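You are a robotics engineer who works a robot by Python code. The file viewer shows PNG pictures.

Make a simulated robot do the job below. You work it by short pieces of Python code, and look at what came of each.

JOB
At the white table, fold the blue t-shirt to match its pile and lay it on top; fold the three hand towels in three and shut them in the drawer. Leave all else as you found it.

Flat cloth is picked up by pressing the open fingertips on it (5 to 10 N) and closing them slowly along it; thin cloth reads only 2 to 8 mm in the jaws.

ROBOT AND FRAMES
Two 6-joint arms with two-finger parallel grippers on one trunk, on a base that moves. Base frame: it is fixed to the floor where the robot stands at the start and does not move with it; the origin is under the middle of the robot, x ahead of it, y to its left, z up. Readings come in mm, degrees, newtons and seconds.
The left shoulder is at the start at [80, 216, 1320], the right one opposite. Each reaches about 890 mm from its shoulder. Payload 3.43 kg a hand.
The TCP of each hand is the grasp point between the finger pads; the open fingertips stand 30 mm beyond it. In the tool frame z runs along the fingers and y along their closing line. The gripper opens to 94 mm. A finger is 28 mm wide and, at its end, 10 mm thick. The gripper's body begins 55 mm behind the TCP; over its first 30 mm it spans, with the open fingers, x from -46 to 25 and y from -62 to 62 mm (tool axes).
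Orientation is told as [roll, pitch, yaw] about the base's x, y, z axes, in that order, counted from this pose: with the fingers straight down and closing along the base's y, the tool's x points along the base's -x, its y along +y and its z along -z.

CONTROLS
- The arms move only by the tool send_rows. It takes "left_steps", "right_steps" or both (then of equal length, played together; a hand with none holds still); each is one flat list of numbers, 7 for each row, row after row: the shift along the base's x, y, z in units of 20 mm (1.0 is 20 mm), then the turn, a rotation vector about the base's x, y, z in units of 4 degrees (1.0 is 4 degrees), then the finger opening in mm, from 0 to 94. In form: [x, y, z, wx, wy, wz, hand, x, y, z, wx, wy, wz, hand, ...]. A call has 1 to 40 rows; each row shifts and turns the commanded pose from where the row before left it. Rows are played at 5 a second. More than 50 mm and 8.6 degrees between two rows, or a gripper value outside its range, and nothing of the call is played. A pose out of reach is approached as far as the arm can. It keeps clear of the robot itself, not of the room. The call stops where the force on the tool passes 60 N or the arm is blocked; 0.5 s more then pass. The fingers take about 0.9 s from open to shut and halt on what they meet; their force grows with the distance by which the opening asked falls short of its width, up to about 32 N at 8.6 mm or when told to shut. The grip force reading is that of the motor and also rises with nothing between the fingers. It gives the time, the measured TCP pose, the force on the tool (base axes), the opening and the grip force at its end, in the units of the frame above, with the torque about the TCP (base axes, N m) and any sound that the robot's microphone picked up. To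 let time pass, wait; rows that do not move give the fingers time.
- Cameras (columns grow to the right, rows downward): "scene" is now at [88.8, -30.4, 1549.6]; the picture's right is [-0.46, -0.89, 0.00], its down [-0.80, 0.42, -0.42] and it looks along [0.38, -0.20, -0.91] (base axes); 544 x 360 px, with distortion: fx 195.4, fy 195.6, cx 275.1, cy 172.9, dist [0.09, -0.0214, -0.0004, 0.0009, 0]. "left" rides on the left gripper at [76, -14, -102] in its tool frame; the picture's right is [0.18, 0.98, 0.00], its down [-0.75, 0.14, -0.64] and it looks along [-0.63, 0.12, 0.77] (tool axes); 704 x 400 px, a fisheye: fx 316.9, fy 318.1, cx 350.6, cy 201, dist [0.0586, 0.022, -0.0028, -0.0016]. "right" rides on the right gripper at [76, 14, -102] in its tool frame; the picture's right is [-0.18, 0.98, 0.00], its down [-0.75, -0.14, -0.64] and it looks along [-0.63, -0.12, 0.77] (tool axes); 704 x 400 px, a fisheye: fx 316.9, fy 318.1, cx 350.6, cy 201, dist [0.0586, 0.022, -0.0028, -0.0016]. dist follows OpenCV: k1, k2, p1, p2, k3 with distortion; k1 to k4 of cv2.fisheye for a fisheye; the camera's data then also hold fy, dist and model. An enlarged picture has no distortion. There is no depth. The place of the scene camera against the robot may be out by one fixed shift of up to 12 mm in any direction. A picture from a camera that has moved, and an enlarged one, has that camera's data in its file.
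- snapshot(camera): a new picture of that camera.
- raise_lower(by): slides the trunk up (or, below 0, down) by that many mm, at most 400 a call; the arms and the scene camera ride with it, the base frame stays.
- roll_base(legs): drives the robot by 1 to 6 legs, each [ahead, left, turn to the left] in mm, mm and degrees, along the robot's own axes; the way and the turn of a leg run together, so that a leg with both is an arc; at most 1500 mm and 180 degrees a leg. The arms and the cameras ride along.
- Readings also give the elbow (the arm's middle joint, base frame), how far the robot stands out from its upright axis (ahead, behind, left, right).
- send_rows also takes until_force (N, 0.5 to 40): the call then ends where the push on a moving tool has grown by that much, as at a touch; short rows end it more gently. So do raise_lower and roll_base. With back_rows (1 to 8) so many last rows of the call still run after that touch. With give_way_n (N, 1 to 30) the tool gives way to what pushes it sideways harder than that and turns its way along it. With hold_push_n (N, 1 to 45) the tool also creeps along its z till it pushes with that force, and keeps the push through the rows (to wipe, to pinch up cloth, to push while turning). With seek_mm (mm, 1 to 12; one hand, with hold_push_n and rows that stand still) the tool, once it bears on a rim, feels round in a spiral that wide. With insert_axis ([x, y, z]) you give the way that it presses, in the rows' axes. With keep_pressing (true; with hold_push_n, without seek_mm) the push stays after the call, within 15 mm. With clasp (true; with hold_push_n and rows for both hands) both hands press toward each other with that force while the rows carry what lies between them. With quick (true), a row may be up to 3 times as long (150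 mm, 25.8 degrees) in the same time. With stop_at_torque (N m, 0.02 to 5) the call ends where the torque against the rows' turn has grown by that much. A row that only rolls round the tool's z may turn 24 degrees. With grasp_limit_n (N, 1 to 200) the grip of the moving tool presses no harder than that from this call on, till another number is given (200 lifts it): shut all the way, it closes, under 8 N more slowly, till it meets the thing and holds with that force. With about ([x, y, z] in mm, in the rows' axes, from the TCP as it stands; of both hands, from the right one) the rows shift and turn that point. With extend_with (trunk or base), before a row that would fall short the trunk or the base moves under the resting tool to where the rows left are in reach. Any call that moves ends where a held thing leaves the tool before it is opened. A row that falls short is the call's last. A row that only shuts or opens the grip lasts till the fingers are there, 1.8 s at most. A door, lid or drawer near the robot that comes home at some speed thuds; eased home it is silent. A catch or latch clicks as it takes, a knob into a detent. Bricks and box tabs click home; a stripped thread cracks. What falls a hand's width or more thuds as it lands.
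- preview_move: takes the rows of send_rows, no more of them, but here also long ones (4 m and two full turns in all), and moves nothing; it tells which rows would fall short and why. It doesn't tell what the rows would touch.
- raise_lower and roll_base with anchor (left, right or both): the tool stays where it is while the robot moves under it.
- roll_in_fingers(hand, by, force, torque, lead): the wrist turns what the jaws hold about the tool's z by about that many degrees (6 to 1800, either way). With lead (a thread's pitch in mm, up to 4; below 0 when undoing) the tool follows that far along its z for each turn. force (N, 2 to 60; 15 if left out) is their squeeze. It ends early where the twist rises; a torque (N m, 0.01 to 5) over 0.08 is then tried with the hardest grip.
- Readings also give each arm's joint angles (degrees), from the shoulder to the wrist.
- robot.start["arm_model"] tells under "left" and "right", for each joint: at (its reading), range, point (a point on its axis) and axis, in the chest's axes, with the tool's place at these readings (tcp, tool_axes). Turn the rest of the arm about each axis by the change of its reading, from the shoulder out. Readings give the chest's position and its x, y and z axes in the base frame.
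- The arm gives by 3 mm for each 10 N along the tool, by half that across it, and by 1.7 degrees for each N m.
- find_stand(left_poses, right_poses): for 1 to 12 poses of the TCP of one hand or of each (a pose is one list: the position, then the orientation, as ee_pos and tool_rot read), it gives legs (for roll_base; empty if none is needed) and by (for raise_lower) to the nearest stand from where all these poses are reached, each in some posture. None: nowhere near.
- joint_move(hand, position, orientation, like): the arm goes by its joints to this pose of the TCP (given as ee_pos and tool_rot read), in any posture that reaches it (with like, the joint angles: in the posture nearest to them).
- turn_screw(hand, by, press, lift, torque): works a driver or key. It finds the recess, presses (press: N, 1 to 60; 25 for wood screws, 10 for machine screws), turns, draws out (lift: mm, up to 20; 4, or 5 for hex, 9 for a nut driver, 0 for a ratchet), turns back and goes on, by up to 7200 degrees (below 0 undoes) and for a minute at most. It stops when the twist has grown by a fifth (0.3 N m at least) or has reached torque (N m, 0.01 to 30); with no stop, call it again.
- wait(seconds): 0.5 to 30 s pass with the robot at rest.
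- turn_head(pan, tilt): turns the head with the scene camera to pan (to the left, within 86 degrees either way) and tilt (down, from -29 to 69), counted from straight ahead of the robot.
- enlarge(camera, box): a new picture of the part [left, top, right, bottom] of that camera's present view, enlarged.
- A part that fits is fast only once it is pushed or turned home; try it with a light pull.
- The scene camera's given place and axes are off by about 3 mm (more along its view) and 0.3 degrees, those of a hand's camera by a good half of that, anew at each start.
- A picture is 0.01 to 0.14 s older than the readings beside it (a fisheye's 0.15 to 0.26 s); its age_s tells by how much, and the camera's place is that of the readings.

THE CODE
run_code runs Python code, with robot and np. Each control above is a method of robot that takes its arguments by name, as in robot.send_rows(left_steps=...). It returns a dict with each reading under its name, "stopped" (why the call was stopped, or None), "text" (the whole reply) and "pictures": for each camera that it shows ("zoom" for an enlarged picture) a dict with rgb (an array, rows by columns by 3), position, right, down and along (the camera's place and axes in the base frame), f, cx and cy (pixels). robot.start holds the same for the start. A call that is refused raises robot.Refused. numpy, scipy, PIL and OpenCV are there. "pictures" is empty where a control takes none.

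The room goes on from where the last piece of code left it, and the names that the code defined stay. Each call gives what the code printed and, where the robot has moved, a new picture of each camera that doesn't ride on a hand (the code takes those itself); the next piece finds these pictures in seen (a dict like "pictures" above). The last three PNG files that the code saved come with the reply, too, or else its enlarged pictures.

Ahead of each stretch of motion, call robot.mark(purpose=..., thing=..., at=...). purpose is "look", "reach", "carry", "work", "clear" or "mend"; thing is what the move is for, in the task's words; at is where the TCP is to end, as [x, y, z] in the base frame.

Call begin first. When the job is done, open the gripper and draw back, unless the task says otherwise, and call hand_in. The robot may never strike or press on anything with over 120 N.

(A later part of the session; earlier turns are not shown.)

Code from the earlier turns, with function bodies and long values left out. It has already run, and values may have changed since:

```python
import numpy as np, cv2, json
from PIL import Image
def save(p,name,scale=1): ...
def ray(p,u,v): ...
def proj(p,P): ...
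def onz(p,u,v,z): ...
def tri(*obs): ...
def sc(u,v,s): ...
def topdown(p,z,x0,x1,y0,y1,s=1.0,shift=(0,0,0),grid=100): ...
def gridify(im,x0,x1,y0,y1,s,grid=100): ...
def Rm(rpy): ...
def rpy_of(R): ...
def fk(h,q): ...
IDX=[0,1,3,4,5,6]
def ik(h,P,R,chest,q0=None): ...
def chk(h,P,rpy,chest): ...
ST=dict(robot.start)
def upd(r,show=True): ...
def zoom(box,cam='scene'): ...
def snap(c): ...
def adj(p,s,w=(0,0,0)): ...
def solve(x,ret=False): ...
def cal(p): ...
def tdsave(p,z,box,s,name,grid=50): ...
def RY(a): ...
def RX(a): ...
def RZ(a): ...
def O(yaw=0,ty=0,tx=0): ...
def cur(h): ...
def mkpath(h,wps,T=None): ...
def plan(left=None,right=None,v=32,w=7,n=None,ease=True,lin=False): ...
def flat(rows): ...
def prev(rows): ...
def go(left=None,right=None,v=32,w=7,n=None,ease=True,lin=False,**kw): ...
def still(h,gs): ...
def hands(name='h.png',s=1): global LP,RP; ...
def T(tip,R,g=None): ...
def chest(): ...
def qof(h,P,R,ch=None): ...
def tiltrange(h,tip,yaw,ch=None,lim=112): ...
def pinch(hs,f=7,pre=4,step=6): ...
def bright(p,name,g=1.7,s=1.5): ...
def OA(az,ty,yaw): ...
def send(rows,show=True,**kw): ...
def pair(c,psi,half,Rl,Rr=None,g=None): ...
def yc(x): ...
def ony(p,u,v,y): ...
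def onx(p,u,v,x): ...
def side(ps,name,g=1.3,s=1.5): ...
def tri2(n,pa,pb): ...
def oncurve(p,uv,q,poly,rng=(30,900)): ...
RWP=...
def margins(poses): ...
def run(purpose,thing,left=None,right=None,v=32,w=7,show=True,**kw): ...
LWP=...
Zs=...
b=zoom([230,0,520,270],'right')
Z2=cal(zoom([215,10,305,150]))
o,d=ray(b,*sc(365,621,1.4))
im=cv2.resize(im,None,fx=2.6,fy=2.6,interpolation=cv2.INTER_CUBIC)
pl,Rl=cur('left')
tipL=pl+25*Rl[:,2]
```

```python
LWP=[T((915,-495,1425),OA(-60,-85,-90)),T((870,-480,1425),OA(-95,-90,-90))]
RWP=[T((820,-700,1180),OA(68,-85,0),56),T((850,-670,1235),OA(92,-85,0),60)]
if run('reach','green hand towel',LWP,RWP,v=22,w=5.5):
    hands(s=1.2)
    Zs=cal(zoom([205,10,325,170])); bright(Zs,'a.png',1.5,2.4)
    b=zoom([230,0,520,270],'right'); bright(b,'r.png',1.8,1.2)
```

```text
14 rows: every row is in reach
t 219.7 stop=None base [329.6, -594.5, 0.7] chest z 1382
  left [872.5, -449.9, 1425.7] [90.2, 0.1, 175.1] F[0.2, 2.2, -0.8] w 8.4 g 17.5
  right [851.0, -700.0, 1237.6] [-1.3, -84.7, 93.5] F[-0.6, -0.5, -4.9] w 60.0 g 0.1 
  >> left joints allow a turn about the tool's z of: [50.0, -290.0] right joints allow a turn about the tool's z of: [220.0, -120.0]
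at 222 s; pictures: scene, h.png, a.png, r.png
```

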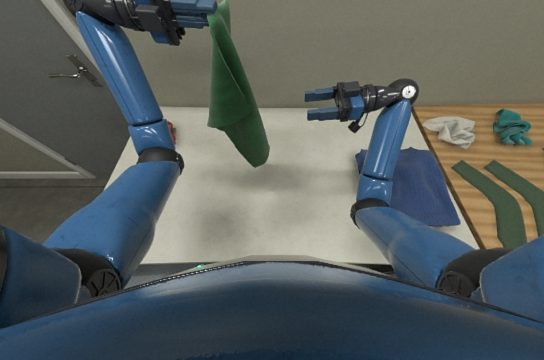

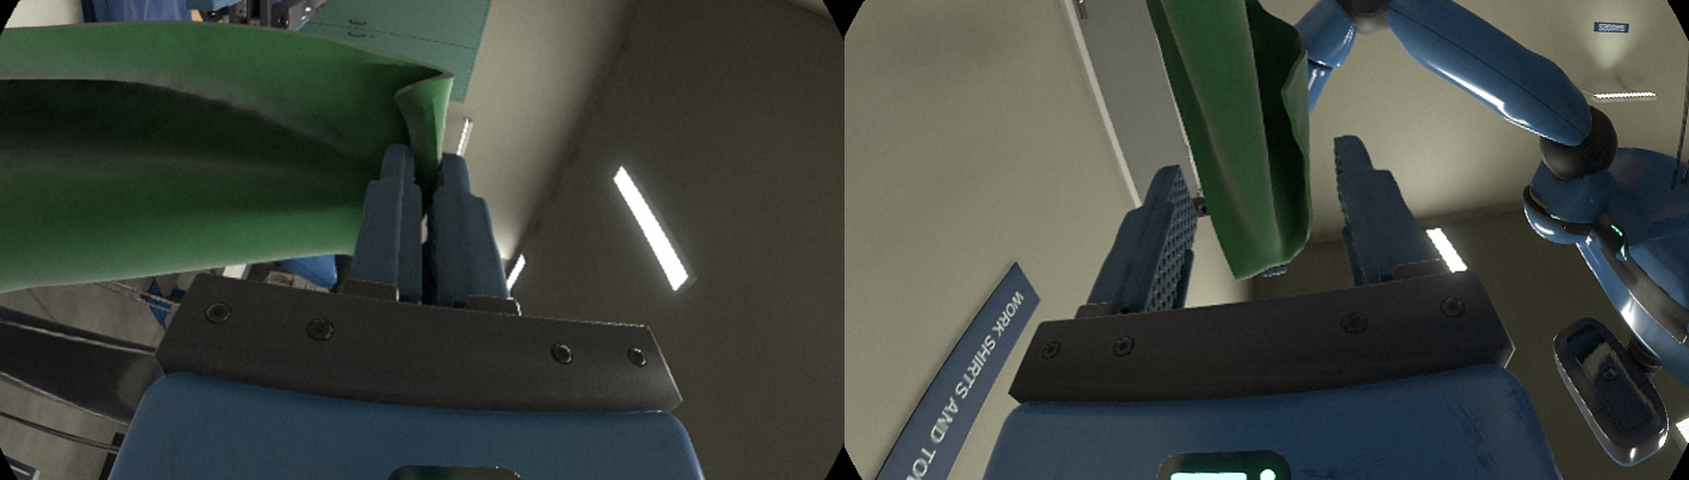

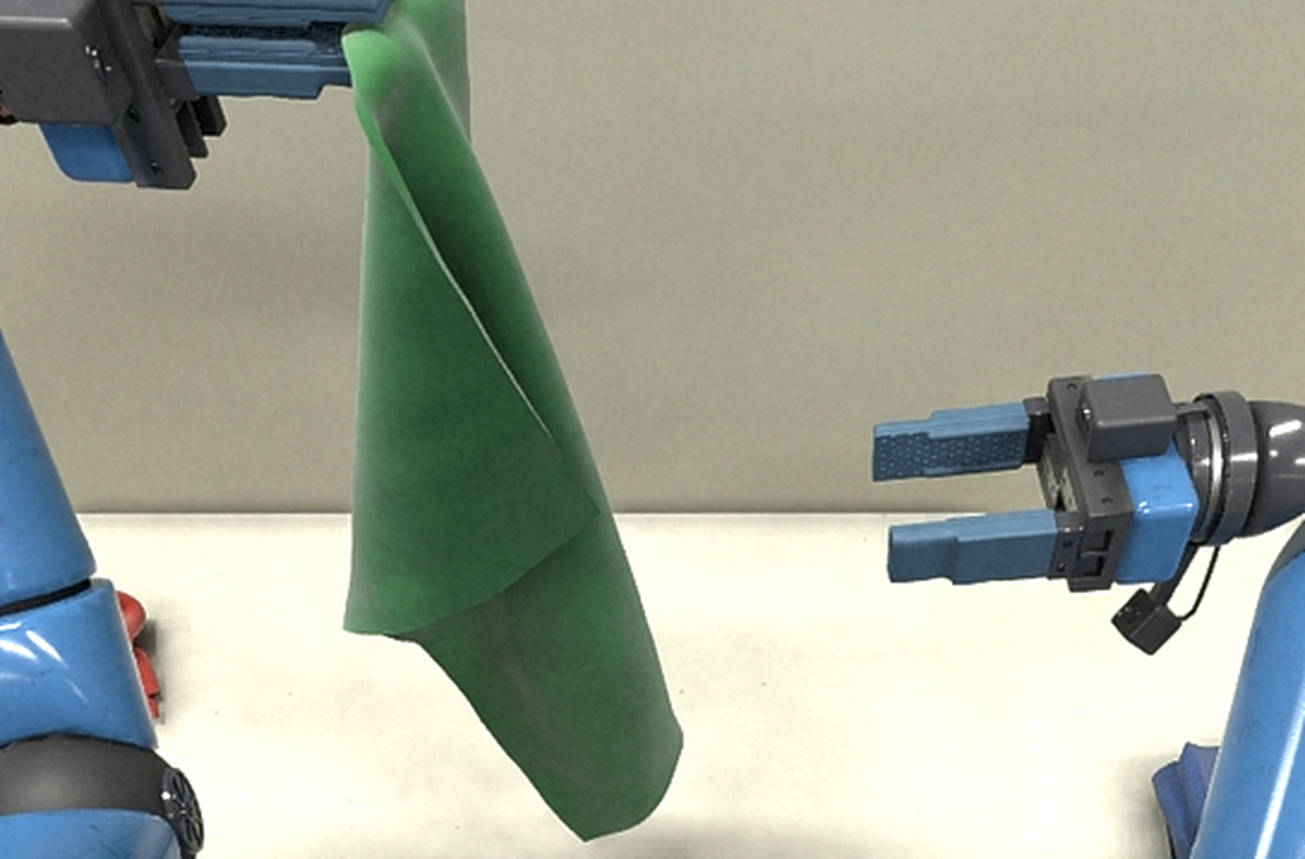

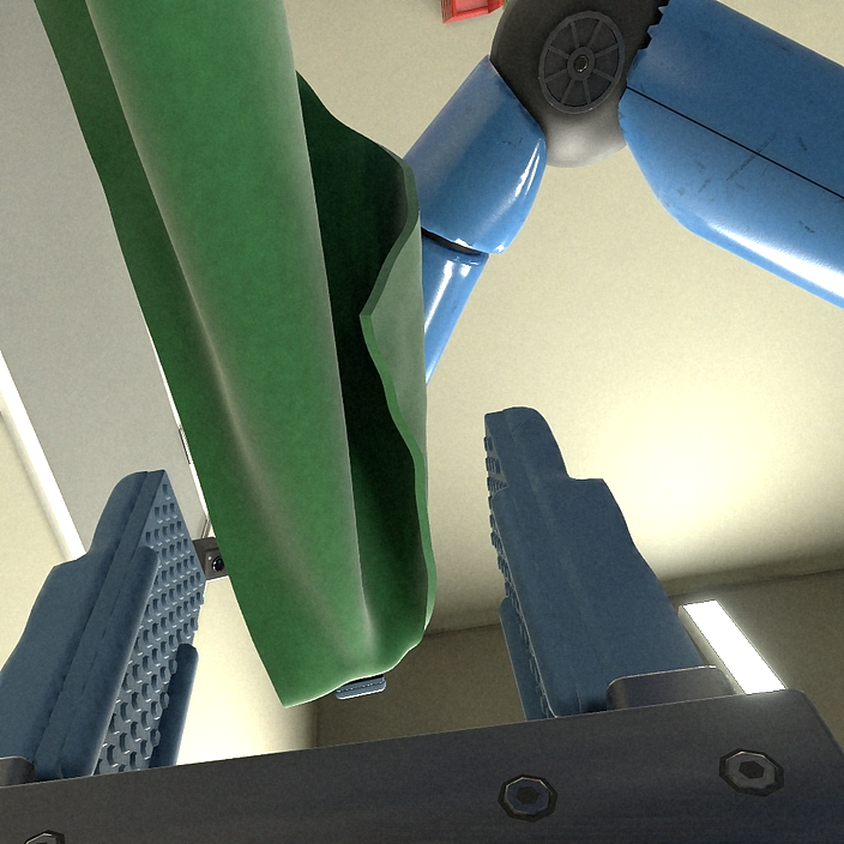

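```python
print('G1',tri((Zs,*sc(600,513,2.4)),(b,*sc(364,316,1.2))))
polyS=[sc(u,v,2.4) for u,v in[(600,513),(550,435),(500,355),(440,260),(380,150)]]
for uv in[(380,370),(395,420),(418,465),(425,520)]: print('short',oncurve(b,sc(*uv,1.2),Zs,polyS))
polyL=[sc(u,v,2.4) for u,v in[(600,513),(540,555),(480,602),(400,636),(345,628)]]
for uv in[(385,270),(410,225)]: print('long',oncurve(b,sc(*uv,1.2),Zs,polyL))
polyB=[sc(u,v,2.4) for u,v in[(470,145),(530,320),(600,500),(640,620),(682,735)]]
print('body',oncurve(b,sc(260,320,1.2),Zs,polyB))
print('bottom', onx(Zs,*sc(585,840,2.4),870).round())
```

```text
G1 (array([ 841.3, -538.2, 1232.5]), [2.5, 2.5])
short (array([ 837.1, -535.3, 1250.1]), np.float64(0.2))
short (array([ 834.3, -527.6, 1271.7]), np.float64(0.0))
short (array([ 827.7, -522. , 1293.6]), np.float64(0.0))
short (array([ 827.4, -509.9, 1324.4]), np.float64(0.1))
long (array([ 829.5, -511.7, 1222.5]), np.float64(0.1))
long (array([ 817.2, -490.1, 1212.8]), np.float64(0.1))
body (array([ 874.9, -532.5, 1226.5]), np.float64(0.2))
bottom [ 870. -494.  893.]
at 222 s; pictures: none, as the robot has not moved
```

```python
hands()
print(cur('left'),cur('right'))
```

```text
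(array([ 872.5, -449.9, 1425.7]), array([[ 0.99634378, -0.00144078, -0.08542247],
       [-0.08541679,  0.00362697, -0.99633871],
       [ 0.00174533,  0.99999238,  0.00349065]])) (array([ 851. , -700. , 1237.6]), array([[ 0.00563909, -0.99925699, -0.03812688],
       [-0.0921983 , -0.03848462,  0.99499669],
       [-0.9957247 , -0.00209564, -0.09234681]]))
at 226 s; pictures: h.png
```

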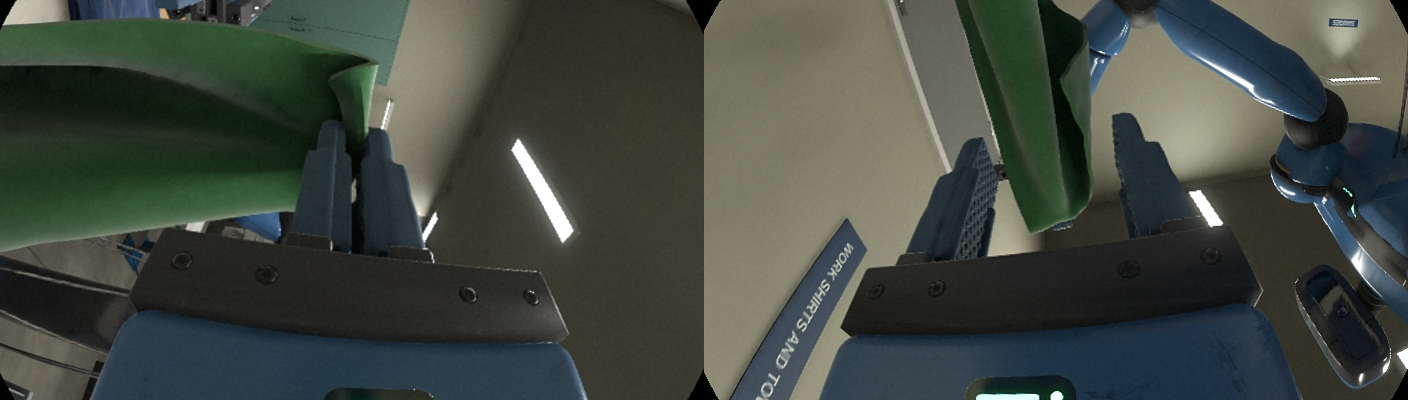

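```python
S=cal(snap('scene'))
G1=np.array([841,-538,1232.5])
uv=proj(S,G1); print(uv)
Z=cal(zoom([uv[0]-60,uv[1]-70,uv[0]+60,uv[1]+50]))
RP=snap('right'); ur=proj(RP,G1); print(ur, proj(Z,G1), Z['rgb'].shape)
ZR=zoom([ur[0]-100,max(0,ur[1]-90),ur[0]+100,max(0,ur[1]-90)+200],'right')
print(proj(ZR,G1),ZR['rgb'].shape)
side([Z,ZR],'a.png',1.5,1.0)
save(S,'s.png',2)
```

```text
[255.36596391 108.85862291]
[358.10083427  79.44755738] [272.17098176 204.05148718] (358, 544, 3)
[348.06097364 323.30147978] (704, 704, 3)
at 229 s; pictures: a.png, s.png
```

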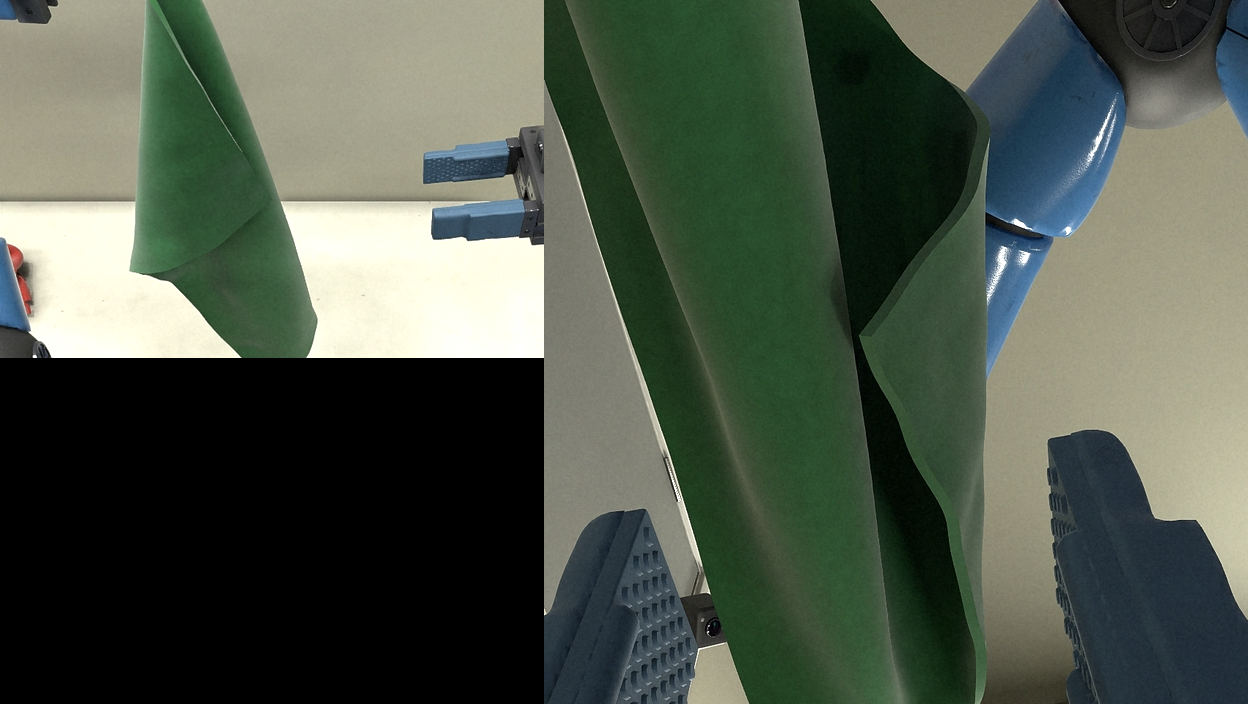

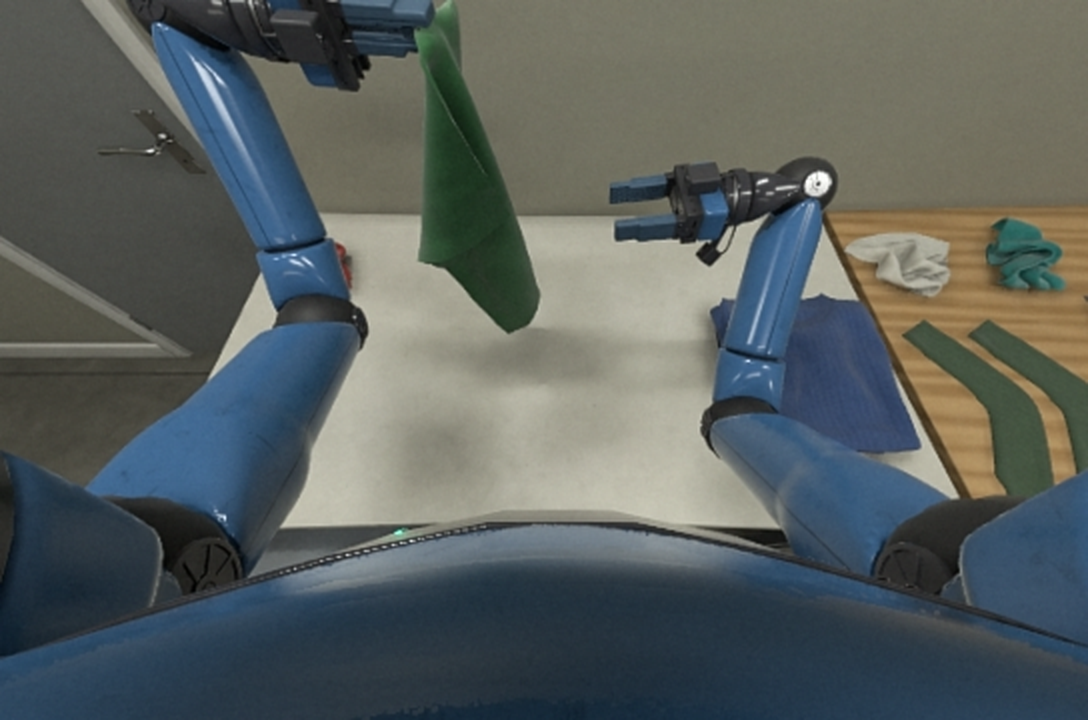

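```python
print(tri((Z,272,203),(ZR,320,335)))
# short edge pts in ZR
polyZ=[(272,203),(262,182),(245,158),(215,105),(180,42)]
for uv in [(334,365),(352,395),(375,455),(402,505),(418,580),(436,660)]:
    print(uv,oncurve(ZR,uv,Z,polyZ))
polyL=[(272,203),(245,225),(205,252),(165,274),(133,272)]
for uv in [(355,280),(395,228),(425,180),(440,130)]:
    print(uv,oncurve(ZR,uv,Z,polyL))
print(ST['right_joint angles'],ST['left_joint angles'])
```

```text
(array([ 847.1, -537.9, 1232. ]), [2.8, 2.8])
(334, 365) (array([ 846.7, -533. , 1243.9]), np.float64(0.2))
(352, 395) (array([ 843.2, -531.5, 1253.5]), np.float64(0.0))
(375, 455) (array([ 839.3, -523.9, 1275. ]), np.float64(0.2))
(402, 505) (array([ 833.3, -519. , 1294.8]), np.float64(0.1))
(418, 580) (array([ 831.3, -508.2, 1327.9]), np.float64(0.1))
(436, 660) (array([ 828.5, -495.5, 1369.7]), np.float64(0.2))
(355, 280) (array([ 837.2, -525.5, 1224.6]), np.float64(0.2))
(395, 228) (array([ 823.3, -504.5, 1217. ]), np.float64(0.1))
(425, 180) (array([ 811.4, -483. , 1209.1]), np.float64(0.1))
(440, 130) (array([ 802.8, -458.7, 1199. ]), np.float64(0.1))
[12.4, 26.7, 0.0, 104.6, 95.5, -104.2, -48.8] [14.9, 49.6, 0.0, 98.4, 107.4, -100.4, -120.5]
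at 229 s; pictures: none, as the robot has not moved
```

```python
for az in (95,100,104,108):
  for ty in (-85,-77,-70):
    P,R,_=T((826,-519,1256),OA(az,ty,0)); q,e,pts=qof('right',P,R,None)
    P2,R2,_=T(np.array((826,-519,1256))-50*R[:,2],R); q2,e2,_=qof('right',P2,R2,None)
    print(az,ty,'err %.1f'%e,q[IDX].round(0),'pre %.1f'%e2,q2[IDX].round(0))
```

```text
95 -85 err 0.0 [ -7.  26. 110.  85. -92. -44.] pre 0.0 [ -1.  27. 110.  90. -96. -44.]
95 -77 err 0.0 [ -8.  30. 111.  79. -98. -40.] pre 0.0 [  -2.   31.  111.   85. -102.  -39.]
95 -70 err 0.0 [  -9.   33.  112.   75. -104.  -36.] pre 0.0 [  -3.   35.  112.   80. -108.  -35.]
100 -85 err 0.0 [ -7.  29. 105.  88. -95. -46.] pre 0.0 [  -1.   30.  104.   92. -100.  -46.]
100 -77 err 0.0 [  -8.   32.  107.   83. -101.  -42.] pre 0.0 [  -2.   34.  106.   88. -105.  -41.]
100 -70 err 0.0 [  -9.   35.  107.   78. -106.  -39.] pre 0.0 [  -3.   37.  107.   83. -110.  -38.]
104 -85 err 0.0 [ -8.  31. 101.  91. -98. -48.] pre 0.0 [  -2.   32.  100.   95. -102.  -48.]
104 -77 err 0.0 [  -8.   34.  103.   85. -103.  -44.] pre 0.0 [  -2.   36.  101.   90. -107.  -44.]
104 -70 err 0.0 [  -9.   37.  104.   81. -108.  -42.] pre 0.0 [  -4.   39.  103.   85. -112.  -41.]
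108 -85 err 0.0 [  -8.   33.   97.   93. -101.  -50.] pre 0.0 [  -2.   35.   95.   96. -105.  -50.]
108 -77 err 0.0 [  -8.   36.   99.   87. -106.  -46.] pre 0.0 [  -3.   38.   97.   91. -110.  -46.]
108 -70 err 0.0 [  -9.   39.  100.   83. -111.  -44.] pre 0.0 [  -4.   41.   98.   87. -114.  -43.]
at 229 s; pictures: none, as the robot has not moved
```

```python
RG=OA(108,-78,0); aG=RG[:,2]; tipG=np.array((826,-519,1256.))
r=run('reach','green hand towel',right=[T(tipG-45*aG,RG,40)],v=28)
RP=snap('right'); S=cal(snap('scene')); uv=proj(S,G1)
Z=cal(zoom([uv[0]-45,uv[1]-40,uv[0]+45,uv[1]+20]))
ur=proj(RP,G1); print(ur)
ZR=zoom([ur[0]-100,ur[1]-100,ur[0]+100,ur[1]+100],'right')
side([Z,ZR],'a.png',1.5,1.0)
```

```text
6 rows: every row is in reach
t 230.8 stop=None base [329.6, -594.5, 0.7] chest z 1382
  left [872.5, -450.1, 1425.7] [90.2, 0.1, 175.2] F[-0.8, 2.0, -1.7] w 8.4 g 17.8
  right [848.7, -589.0, 1271.6] [0.3, -78.1, 107.4] F[-1.3, 0.8, -3.8] w 41.2 g 0.1 
  >> right joints allow a turn about the tool's z of: [210.0, -120.0]
[325.64275722  78.69549575]
Traceback (most recent call last):
  File "code103", line 6, in <module>
    ZR=zoom([ur[0]-100,ur[1]-100,ur[0]+100,ur[1]+100],'right')
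  File "code10", line 2, in zoom
    def zoom(box,cam='scene'): return robot.enlarge(camera=cam, box=[int(round(b)) for b in box])['pictures']['zoom']
                                      ~~~~~~~~~~~~~^^^^^^^^^^^^^^^^^^^^^^^^^^^^^^^^^^^^^^^^^^^^^^
Refused: -21 is not a number from 0 to 400
at 232 s; pictures: scene, 383_zoom.png
```

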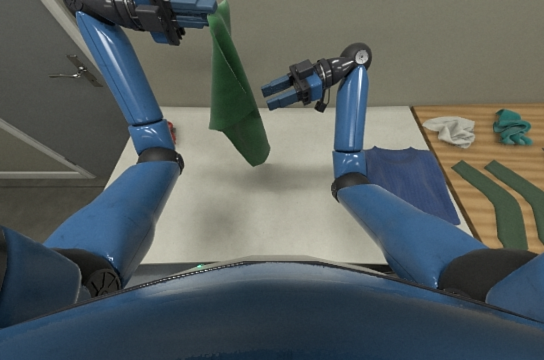

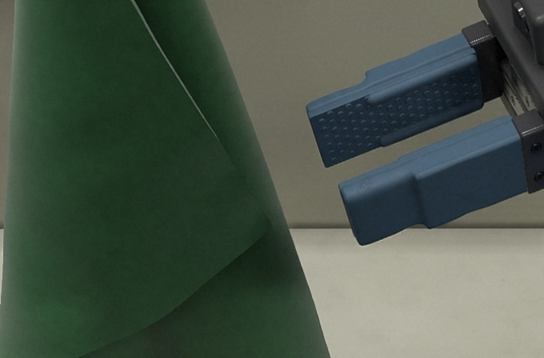

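```python
def zat(P,cam,half=100,p=None):
    p=p or (cal(snap(cam)) if cam=='scene' else snap(cam)); u,v=proj(p,np.array(P,float)); H,W=p['rgb'].shape[:2]
    hx=half; hy=half if cam!='scene' else half*2/3
    l=np.clip(u-hx,0,W-2*hx); t=np.clip(v-hy,0,H-2*hy)
    z=zoom([l,t,l+2*hx,t+2*hy],cam); return cal(z) if cam=='scene' else z
ZR=zat((843,-531,1253),'right',90); Z=zat(G1,'scene',45)
side([Z,ZR],'a.png',1.6,1.0)
P,R=cur('right')
for d in (0,15,30,45):
    print(d,[proj(ZR,P+R@np.array([sx,-20.6,30+d])).round() for sx in(14,-14)])
```

```text
0 [array([278., 441.]), array([331., 610.])]
15 [array([290., 391.]), array([339., 555.])]
30 [array([301., 349.]), array([345., 506.])]
45 [array([310., 312.]), array([351., 463.])]
at 235 s; pictures: a.png
```

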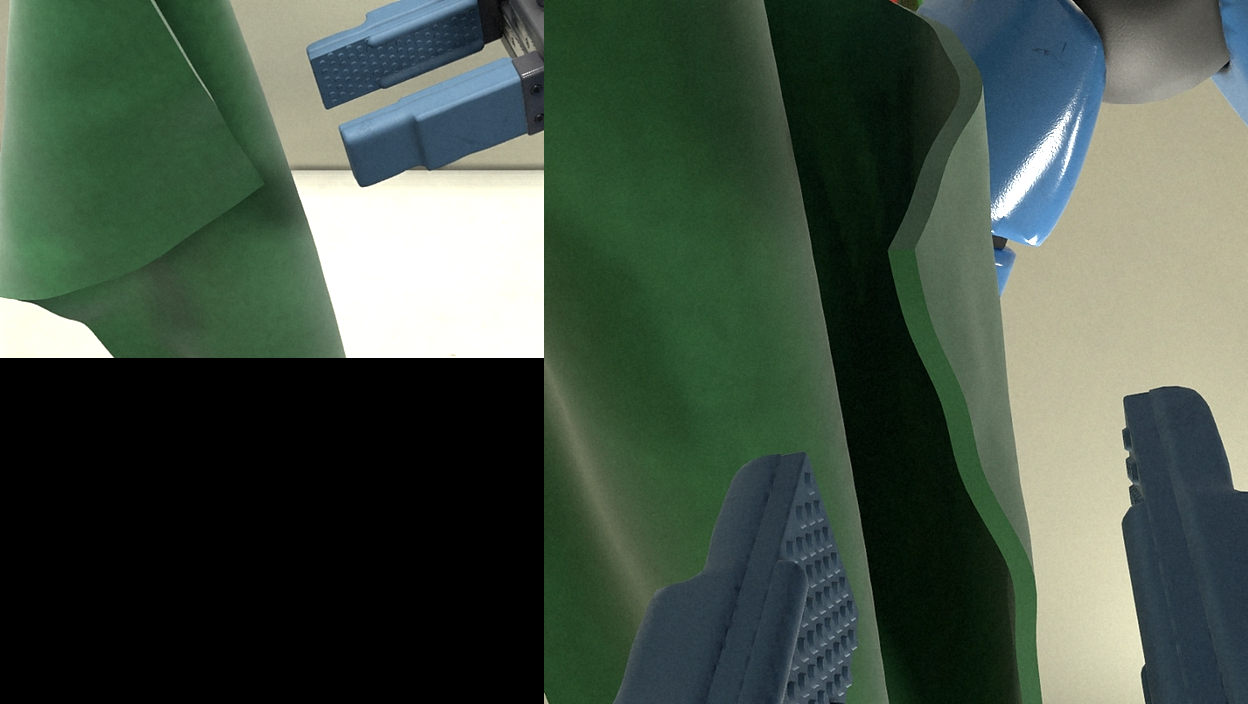

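```python
c,res=tri((Z,263,185),(ZR,358,250)); print(c,res)
P,R=cur('right'); print('corner in tool',(R.T@(c-P)).round(1))
for uv in [(372,320),(405,400),(425,480),(470,565)]:
    X,e=oncurve(ZR,uv,Z,[(263,185),(240,150),(210,98),(152,0)]); print(X,e,(R.T@(X-P)).round(1))
tip=P+R@np.array([0,2,30+47]); print(tip)
```

```text
[ 838.8 -533.  1231.8] [2.0, 2.0]
corner in tool [27.3 -7.6 63.4]
[ 839.1 -526.7 1244.2] 0.3 [14.  -9.8 66.6]
[ 835.7 -522.8 1258.4] 0.5 [-0.9 -7.7 68.3]
[ 834.2 -518.7 1273.7] 0.5 [-16.8  -7.5  69.4]
[ 828.1 -514.3 1293.1] 0.4 [-37.   -3.1  71.3]
[ 823.8789124  -517.83198034 1255.72465473]
at 235 s; pictures: none, as the robot has not moved
```

```python
P,R=cur('right')
P1=P+R@np.array([3,2,62]); P2=P+R@np.array([3,-3,62])
robot.mark(purpose='reach',thing='green hand towel',at=[float(x) for x in P2])
rows,_=plan(right=[(P1,R,40)],v=18)
cl=np.array([list((P2-P1)/40)+[0,0,0,20],list((P2-P1)/40)+[0,0,0,0],[0,0,0,0,0,0,0]])
send({'right':np.r_[rows['right'],cl]})
RP=snap('right'); Z=zat(P2,'scene',60); side([Z,RP],'a.png',1.5,1.2)
```

```text
t 236.7 stop=None base [329.6, -594.5, 0.7] chest z 1382
  left [872.6, -449.8, 1425.6] [90.2, 0.1, 175.2] F[0.0, 2.7, -2.2] w 8.4 g 18.4
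  right [833.5, -530.7, 1255.5] [0.1, -78.1, 107.7] F[-0.9, -0.3, -2.8] w 7.2 g 31.4 
  >> right joints allow a turn about the tool's z of: [220.0, -120.0]
at 238 s; pictures: scene, a.png
```

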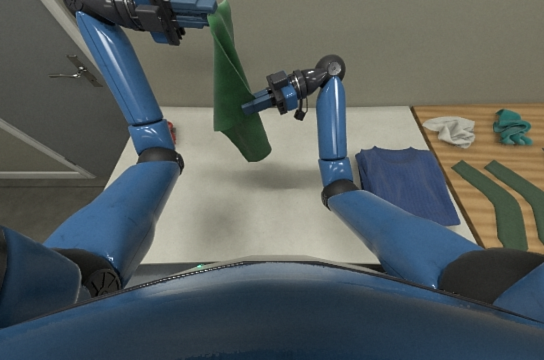

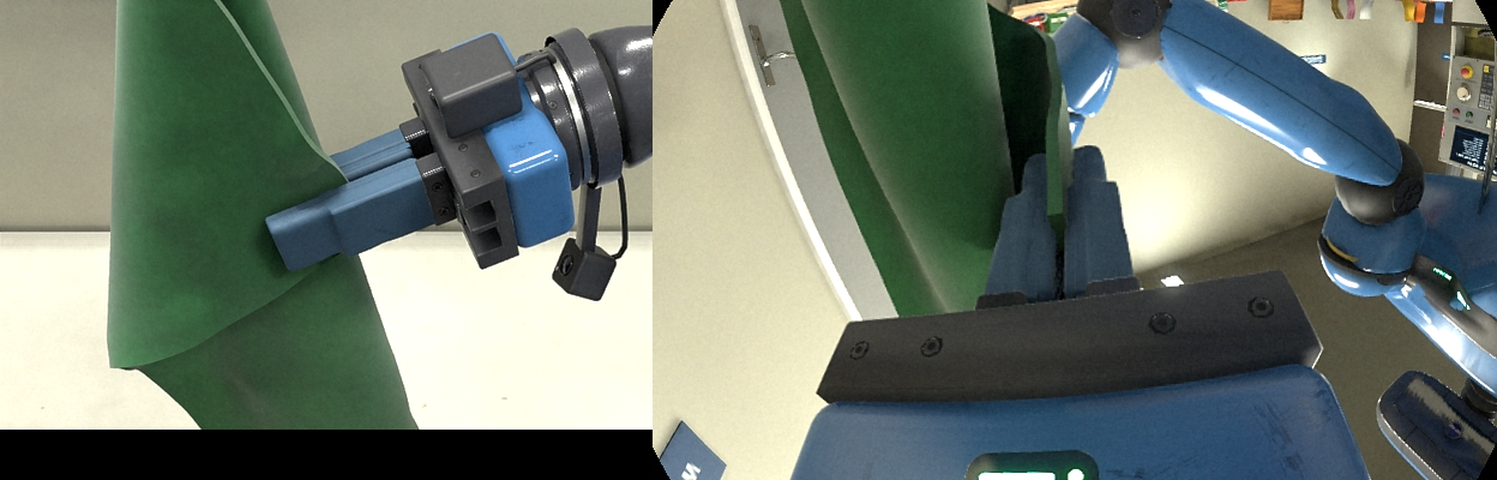

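```python
LP=snap('left'); ZL=zoom([260,20,440,200],'left')
S=cal(snap('scene')); Z=cal(zoom([170,0,270,66]))
side([Z,ZL],'a.png',1.6,1.1)
print(Z['rgb'].shape,ZL['rgb'].shape)
```

```text
(358, 544, 3) (704, 704, 3)
at 242 s; pictures: a.png
```

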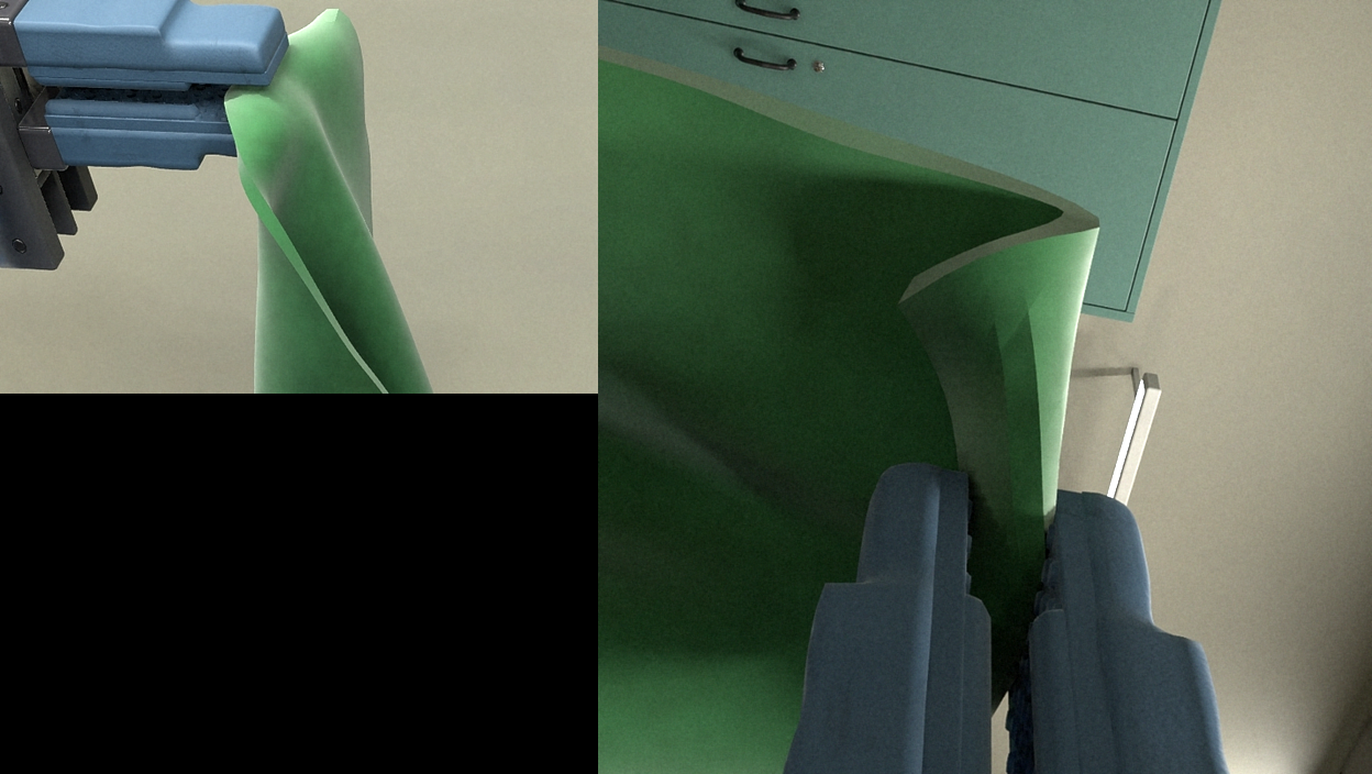

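```python
def tipof(h):
    P,R=cur(h); return P+30*R[:,2]
print(tipof('left'),tipof('right'),chest()[0] if isinstance(chest(),tuple) else chest())
for x in (620,680,760,840,920,980,1020,1060):
    print(x,[tiltrange('left',(x,-495,z),-90) for z in (825,900,980,1100,1250,1350)])
```

```text
[ 870.08949786 -479.69458835 1425.70471938] [ 824.52515992 -502.75032714 1249.31388386] [ 329.1 -593.2 1382. ]
620 [(-60, 8), (-60, -8), (-60, -52), None, None, None]
680 [(-60, 8), (-60, -8), (-60, -48), None, None, None]
760 [(-60, 8), (-60, -8), (-60, -24), None, None, None]
840 [(-60, 32), (-60, -4), (-60, -20), (-60, -40), None, None]
920 [(-60, 16), (-60, 24), (-60, -12), (-60, -32), (-60, -56), None]
980 [(-60, 4), (-60, 12), (-60, 16), (-60, -28), (-60, -48), (-60, -60)]
1020 [(-60, -8), (-60, 0), (-60, 8), (-60, -20), (-60, -44), (-60, -52)]
1060 [(-60, -16), (-60, -8), (-60, 0), (-60, 4), (-60, -36), (-60, -48)]
at 242 s; pictures: none, as the robot has not moved
```

```python
yc=-596
L1=T((925,-487,1400),OA(-48,-78,-90),0); R1=T((900,-610,1280),OA(55,-72,42),0)
L2=T((1000,yc+98,1350),OA(0,-62,-90),0); R2=T((1000,yc-98,1350),OA(0,-62,90),0)
rows,poses=plan([L1,L2],[R1,R2],v=20,w=6)
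tl=poses['left'][0]+30*poses['left'][1].as_matrix()[:,:,2]; tr=poses['right'][0]+30*poses['right'][1].as_matrix()[:,:,2]
print(np.linalg.norm(tl-tr,axis=1).round()); print(np.linalg.norm(poses['left'][0]-poses['right'][0],axis=1).round()); prev(rows); margins(poses)
```

```text
[184. 183. 183. 182. 180. 179. 178. 176. 175. 174. 174. 175. 176. 177.
 178. 180. 182. 184. 187. 191. 194. 196.]
[192. 194. 196. 198. 200. 202. 203. 204. 205. 206. 206. 206. 205. 205.
 203. 202. 200. 199. 197. 196. 196. 196.]
21 rows: every row is in reach
left min [ -17.   43.  100.  -16. -105. -119.] max [ 16.  49. 130. 105. -94. -86.] err 0.0 at 13 elbow z 1143
right min [ -17.   28.  101.  -15. -107.  -86.] max [ -2.  47. 130.  85. -94. -48.] err 0.0 at 9 elbow z 1079
at 243 s; pictures: scene
```

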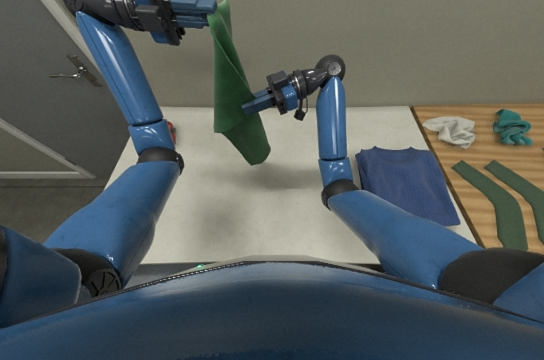

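```python
robot.mark(purpose='work',thing='green hand towel',at=[float(x) for x in L2[0]])
send(rows)
S=cal(snap('scene')); Z=zat((1010,yc,1150),'scene',120); save(Z,'z.png',2); hands(s=1.1)
```

```text
t 247.8 stop=None base [329.6, -594.5, 0.7] chest z 1382
  left [972.9, -497.6, 1364.3] [62.1, -0.2, -90.1] F[-0.3, 1.4, 2.9] w 8.0 g 16.5
  right [973.9, -694.5, 1364.1] [-61.9, -0.3, 90.1] F[-3.0, 1.1, 0.4] w 7.2 g 31.8 
  >> left joints allow a turn about the tool's z of: [80.0, -250.0] right joints allow a turn about the tool's z of: [250.0, -80.0]
at 250 s; pictures: scene, z.png, h.png
```

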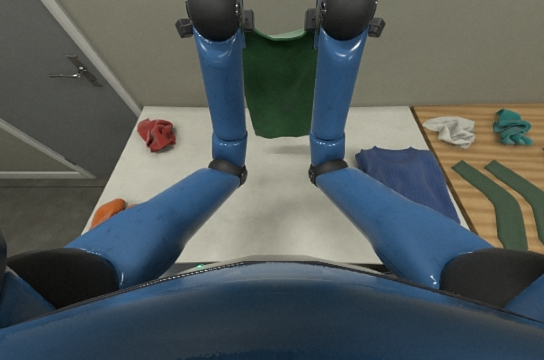

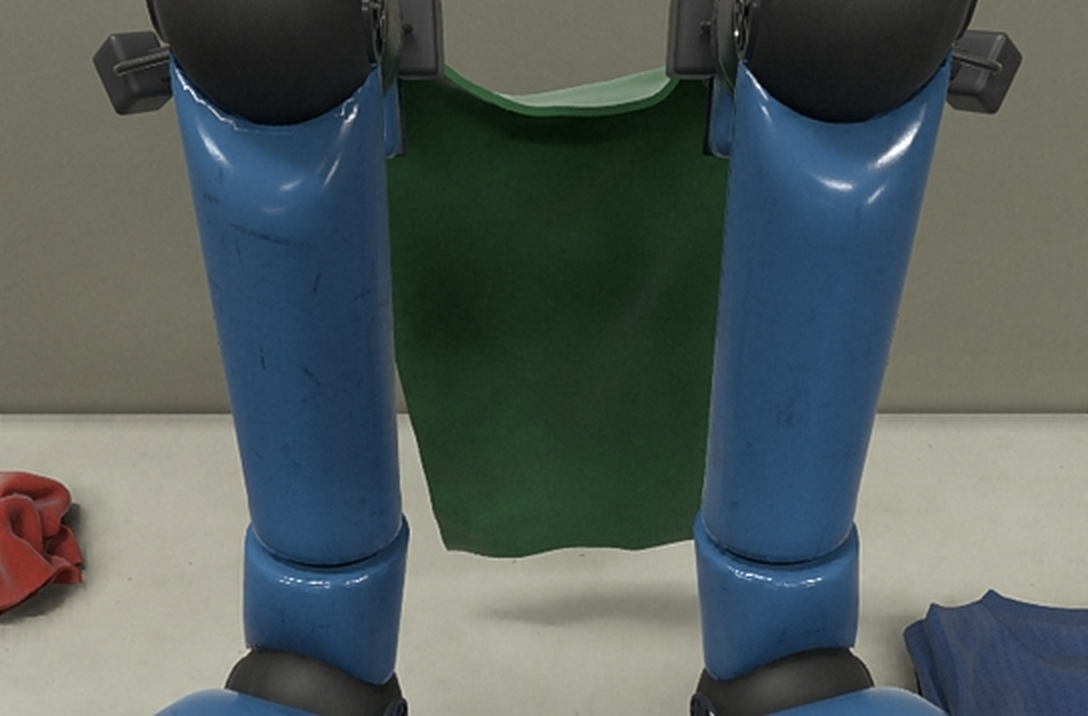

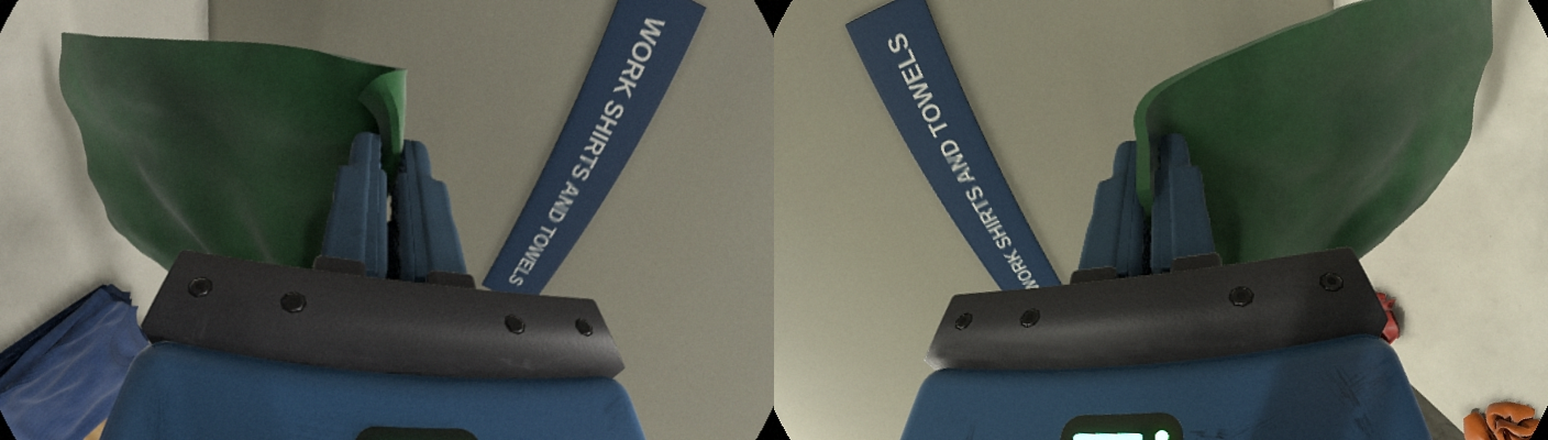

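```python
print('BL',tri((Z,*sc(446,550,2)),(LP,*sc(63,33,1.1))))
for uv in [(446,550),(510,557),(600,548),(695,540)]: print(uv,onx(Z,*sc(*uv,2),1015))
print('G2 fold',onx(LP,*sc(403,70,1.1),1010), onx(LP,*sc(360,95,1.1),1000))
for uv in [(445,68),(500,100),(570,112),(640,104),(675,85)]: print(uv,onx(Z,*sc(*uv,2),985))
ZL=zoom([250,10,430,190],'left'); side([ZL],'a.png',1.6,1)
```

```text
BL (array([1015.3, -502. ,  913.1]), [3.9, 3.9])
(446, 550) [1015.         -498.39569159  910.11646562]
(510, 557) [1015.         -561.17989156  899.63655863]
(600, 548) [1015.         -649.96240153  913.41587882]
(695, 540) [1015.         -741.32599463  925.37071684]
G2 fold [1010.         -459.65027884 1344.83944236] [1000.         -472.69288215 1332.3890625 ]
(445, 68) [ 985.         -540.3850839  1350.34487597]
(500, 100) [ 985.         -570.0464908  1333.97440399]
(570, 112) [ 985.         -609.86085256 1327.51944312]
(640, 104) [ 985.         -649.50976859 1331.64497326]
(675, 85) [ 985.         -668.14857174 1341.41975655]
at 253 s; pictures: a.png
```

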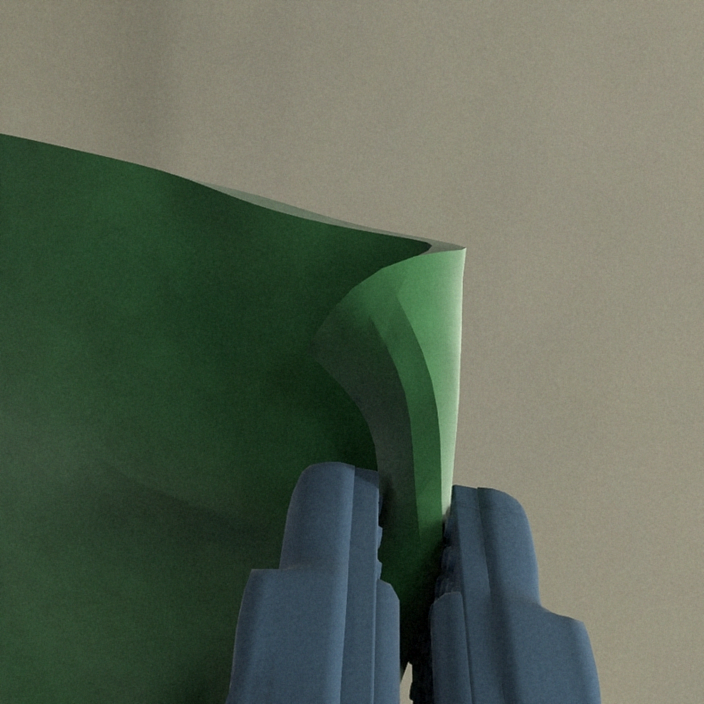

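```python
def two(x,z,ty,yl,yr,dx=0,dz=0,g=0,toe=0):
    return T((x-dx/2,yl,z+dz/2),OA(-toe,ty,-90+toe*0),g),T((x+dx/2,yr,z-dz/2),OA(toe,ty,90),g)
def both(pts):
    return [p[0] for p in pts],[p[1] for p in pts]
yl,yr=yc+103,yc-101
for end in [(650,970,-50),(650,950,-40),(660,940,-35),(640,940,-40),(640,930,-30)]:
    pts=[two(975,1275,-60,yl,yr,0,14),two(895,1195,-58,yl,yr,4,12),two(775,1080,-54,yl,yr,8,9),two(*end,yl,yr,10,6)]
    rows,poses=plan(*both(pts),v=24); prev(rows); margins(poses)
```

```text
24 rows: left hand would fall short: row 15, 16, 17, 19 (row 15: joint 3 at its end (1 is at the shoulder); short by 12.0 mm and 0.0 degrees; no clear posture reaches the last pose from here; it does with the base -71.0 mm ahead and 71.0 to the left; it does with the tool turned by [0.0, 15.0, 0.0] degrees about the base axes; with extend_with the robot looks for a place from which the rows are in reach)
left min [ -64.  -37.  120.  -44. -104.  -85.] max [-17.  45. 147. -15. -80. -29.] err 6.6 at 17 elbow z 1018
right min [ -60.  -37.  120.  -42. -104.  -85.] max [-16.  45. 147. -15. -77. -32.] err 0.0 at 16 elbow z 1018
25 rows: left hand would fall short: row 15, 16, 18 (row 15: joint 3 at its end (1 is at the shoulder); short by 8.0 mm and 0.0 degrees; another posture of the arm reaches the last pose; with extend_with the robot looks for a place from which the rows are in reach)
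left min [ -54.  -33.  120.  -31. -104.  -85.] max [-17.  45. 147. -15. -85. -41.] err 6.3 at 18 elbow z 1018
right min [ -50.  -33.  120.  -30. -104.  -85.] max [-16.  45. 147. -15. -82. -43.] err 0.0 at 16 elbow z 1018
24 rows: left hand would fall short: row 15, 16 (row 15: joint 3 at its end (1 is at the shoulder); short by 24.0 mm and 1.0 degrees; another posture of the arm reaches the last pose; with extend_with the robot looks for a place from which the rows are in reach)
left min [ -46.  -30.  120.  -28. -104.  -85.] max [-17.  45. 147. -15. -87. -48.] err 5.8 at 16 elbow z 1018
right min [ -43.  -29.  120.  -26. -104.  -85.] max [-16.  45. 146. -15. -85. -51.] err 0.0 at 13 elbow z 1018
25 rows: left hand would fall short: row 15, 16, 18 (row 15: joint 3 at its end (1 is at the shoulder); short by 12.0 mm and 0.0 degrees; another posture of the arm reaches the last pose; with extend_with the robot looks for a place from which the rows are in reach)
left min [ -57.  -35.  120.  -33. -104.  -85.] max [-17.  45. 147. -15. -84. -36.] err 6.3 at 17 elbow z 1018
right min [ -53.  -34.  120.  -31. -104.  -85.] max [-16.  45. 147. -15. -81. -39.] err 0.0 at 16 elbow z 1018
25 rows: left hand would fall short: row 15, 16, 18 (row 15: joint 3 at its end (1 is at the shoulder); short by 19.0 mm and 0.0 degrees; another posture of the arm reaches the last pose; with extend_with the robot looks for a place from which the rows are in reach)
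left min [ -47.  -30.  120.  -28. -104.  -85.] max [-17.  45. 147. -15. -87. -48.] err 6.4 at 17 elbow z 1018
right min [ -43.  -29.  120.  -25. -104.  -85.] max [-16.  45. 147. -15. -85. -50.] err 0.0 at 16 elbow z 1018
at 260 s; pictures: scene
```

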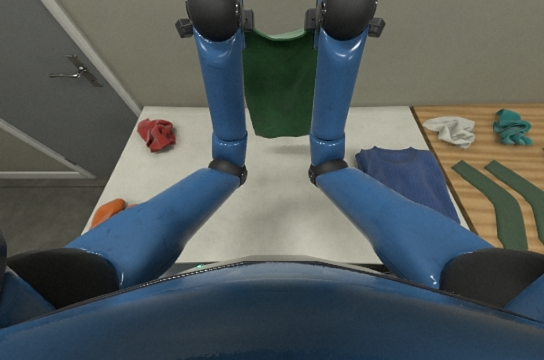

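```python
def trange(h,tip,ch=None,lim=112,el=144):
    ok=[]
    for ty in range(-90,41,5):
        P,R,_=T(tip,OA(0,ty,-90 if h=='left' else 90)); q,e,_=qof(h,P,R,ch)
        if e<.5 and abs(q[5])<lim and 25<q[3]<el: ok.append(ty)
    if not ok: return None
    seg=[[ok[0],ok[0]]]
    for t in ok[1:]:
        if t==seg[-1][1]+5: seg[-1][1]=t
        else: seg.append([t,t])
    return seg
for z in (1200,1140,1080,1020,980,940,900,860,828):
    print(z,[(x,trange('left',(x,yl,z))) for x in (640,680,720,780,840,900) if x-640>z-1040-40])
```

```text
1200 [(780, None), (840, [[-90, -90]]), (900, [[-90, -50]])]
1140 [(720, None), (780, [[-90, -85]]), (840, [[-90, -45]]), (900, [[-90, -40]])]
1080 [(680, [[-90, -80]]), (720, [[-90, -80]]), (780, [[-90, -70]]), (840, [[-90, -35]]), (900, [[-90, -35]])]
1020 [(640, [[-90, -65]]), (680, [[-90, -65]]), (720, [[-90, -60]]), (780, [[-90, -30]]), (840, [[-90, -25]]), (900, [[-90, -25]])]
980 [(640, [[-90, -55]]), (680, [[-90, -50]]), (720, [[-90, -25]]), (780, [[-90, -20]]), (840, [[-90, -20]]), (900, [[-90, -15]])]
940 [(640, [[-90, -15]]), (680, [[-90, -15]]), (720, [[-90, -15]]), (780, [[-90, -15]]), (840, [[-90, -10]]), (900, [[-90, -5]])]
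900 [(640, [[-90, -10]]), (680, [[-90, -10]]), (720, [[-90, -10]]), (780, [[-90, -5]]), (840, [[-90, -5]]), (900, [[-90, 5], [30, 30]])]
860 [(640, [[-90, 0]]), (680, [[-90, 0]]), (720, [[-90, 0]]), (780, [[-90, 0]]), (840, [[-90, 5]]), (900, [[-90, 25]])]
828 [(640, [[-90, 5]]), (680, [[-90, 5]]), (720, [[-90, 5]]), (780, [[-90, 10]]), (840, [[-90, 30]]), (900, [[-90, 20]])]
at 260 s; pictures: none, as the robot has not moved
```

```python
for P_ in [[(955,1275,-66),(870,1195,-76),(760,1080,-80),(690,1010,-68),(635,955,-50)],[(955,1275,-64),(875,1190,-70),(770,1075,-74),(700,1005,-64),(640,950,-48)]]:
    pts=[two(*p,yl,yr,dx,dz) for p,dx,dz in zip(P_,(0,4,8,9,10),(14,12,9,7,6))]
    rows,poses=plan(*both(pts),v=24); prev(rows); margins(poses)
```

```text
25 rows: left hand would fall short: row 22, 23, 24, 25 (row 22: the arm would meet the robot's body; short by 23.0 mm and 6.0 degrees; no clear posture reaches the last pose from here; it does with the base -71.0 mm ahead and 71.0 to the left; it does with the tool turned by [0.0, 15.0, 0.0] degrees about the base axes; with extend_with the robot looks for a place from which the rows are in reach)
right hand would fall short: row 23, 24, 25 (row 23: the arm would meet the robot's body; short by 21.0 mm and 6.0 degrees; no clear posture reaches the last pose from here; it does with the base 0.0 mm ahead and 100.0 to the left; it does with the tool turned by [-7.0, 11.0, -8.0] degrees about the base axes; with extend_with the robot looks for a place from which the rows are in reach)
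left min [ -70.  -38.  121.  -61. -104.  -85.] max [-17.  45. 145. -16. -54. -22.] err 0.0 at 8 elbow z 1018
right min [ -66.  -38.  121.  -60. -104.  -86.] max [-17.  44. 143. -15. -51. -24.] err 0.0 at 8 elbow z 1018
25 rows: left hand would fall short: row 23, 24, 25 (row 23: the arm would meet the robot's body; short by 4.0 mm and 1.0 degrees; no clear posture reaches the last pose from here; it does with the base -71.0 mm ahead and 71.0 to the left; it does with the tool turned by [0.0, 15.0, 0.0] degrees about the base axes; with extend_with the robot looks for a place from which the rows are in reach)
left min [ -66.  -37.  121.  -53. -104.  -86.] max [-17.  45. 145. -16. -58. -26.] err 0.0 at 23 elbow z 1018
right min [ -61.  -37.  121.  -52. -104.  -86.] max [-17.  45. 143. -15. -55. -29.] err 0.0 at 17 elbow z 1018
at 264 s; pictures: scene
```

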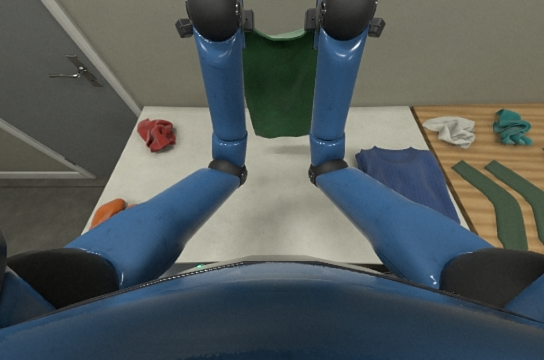

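```python
P_=[(950,1275,-66),(865,1190,-75),(762,1080,-79),(700,1008,-64),(645,942,-36)]
pts=[two(*p,yl,yr,dx,dz) for p,dx,dz in zip(P_,(0,4,8,9,10),(14,12,9,7,6))]
r=run('work','green hand towel',*both(pts),v=24)
if r:
    S=cal(snap('scene')); Z=zat((830,yc,830),'scene',110); save(Z,'z.png',2); hands(s=1.1)
```

```text
26 rows: every row is in reach
t 273.3 stop=None base [329.6, -594.5, 0.7] chest z 1382
  left [622.1, -493.5, 969.0] [35.7, -0.2, -90.3] F[-0.9, -0.8, 2.0] w 7.6 g 15.6
  right [631.1, -696.5, 963.1] [-36.3, 0.4, 90.0] F[-1.4, 1.4, 2.6] w 7.2 g 32.2 
  >> left joints allow a turn about the tool's z of: [120.0, -210.0] right joints allow a turn about the tool's z of: [210.0, -120.0]
at 274 s; pictures: scene, z.png, h.png
```

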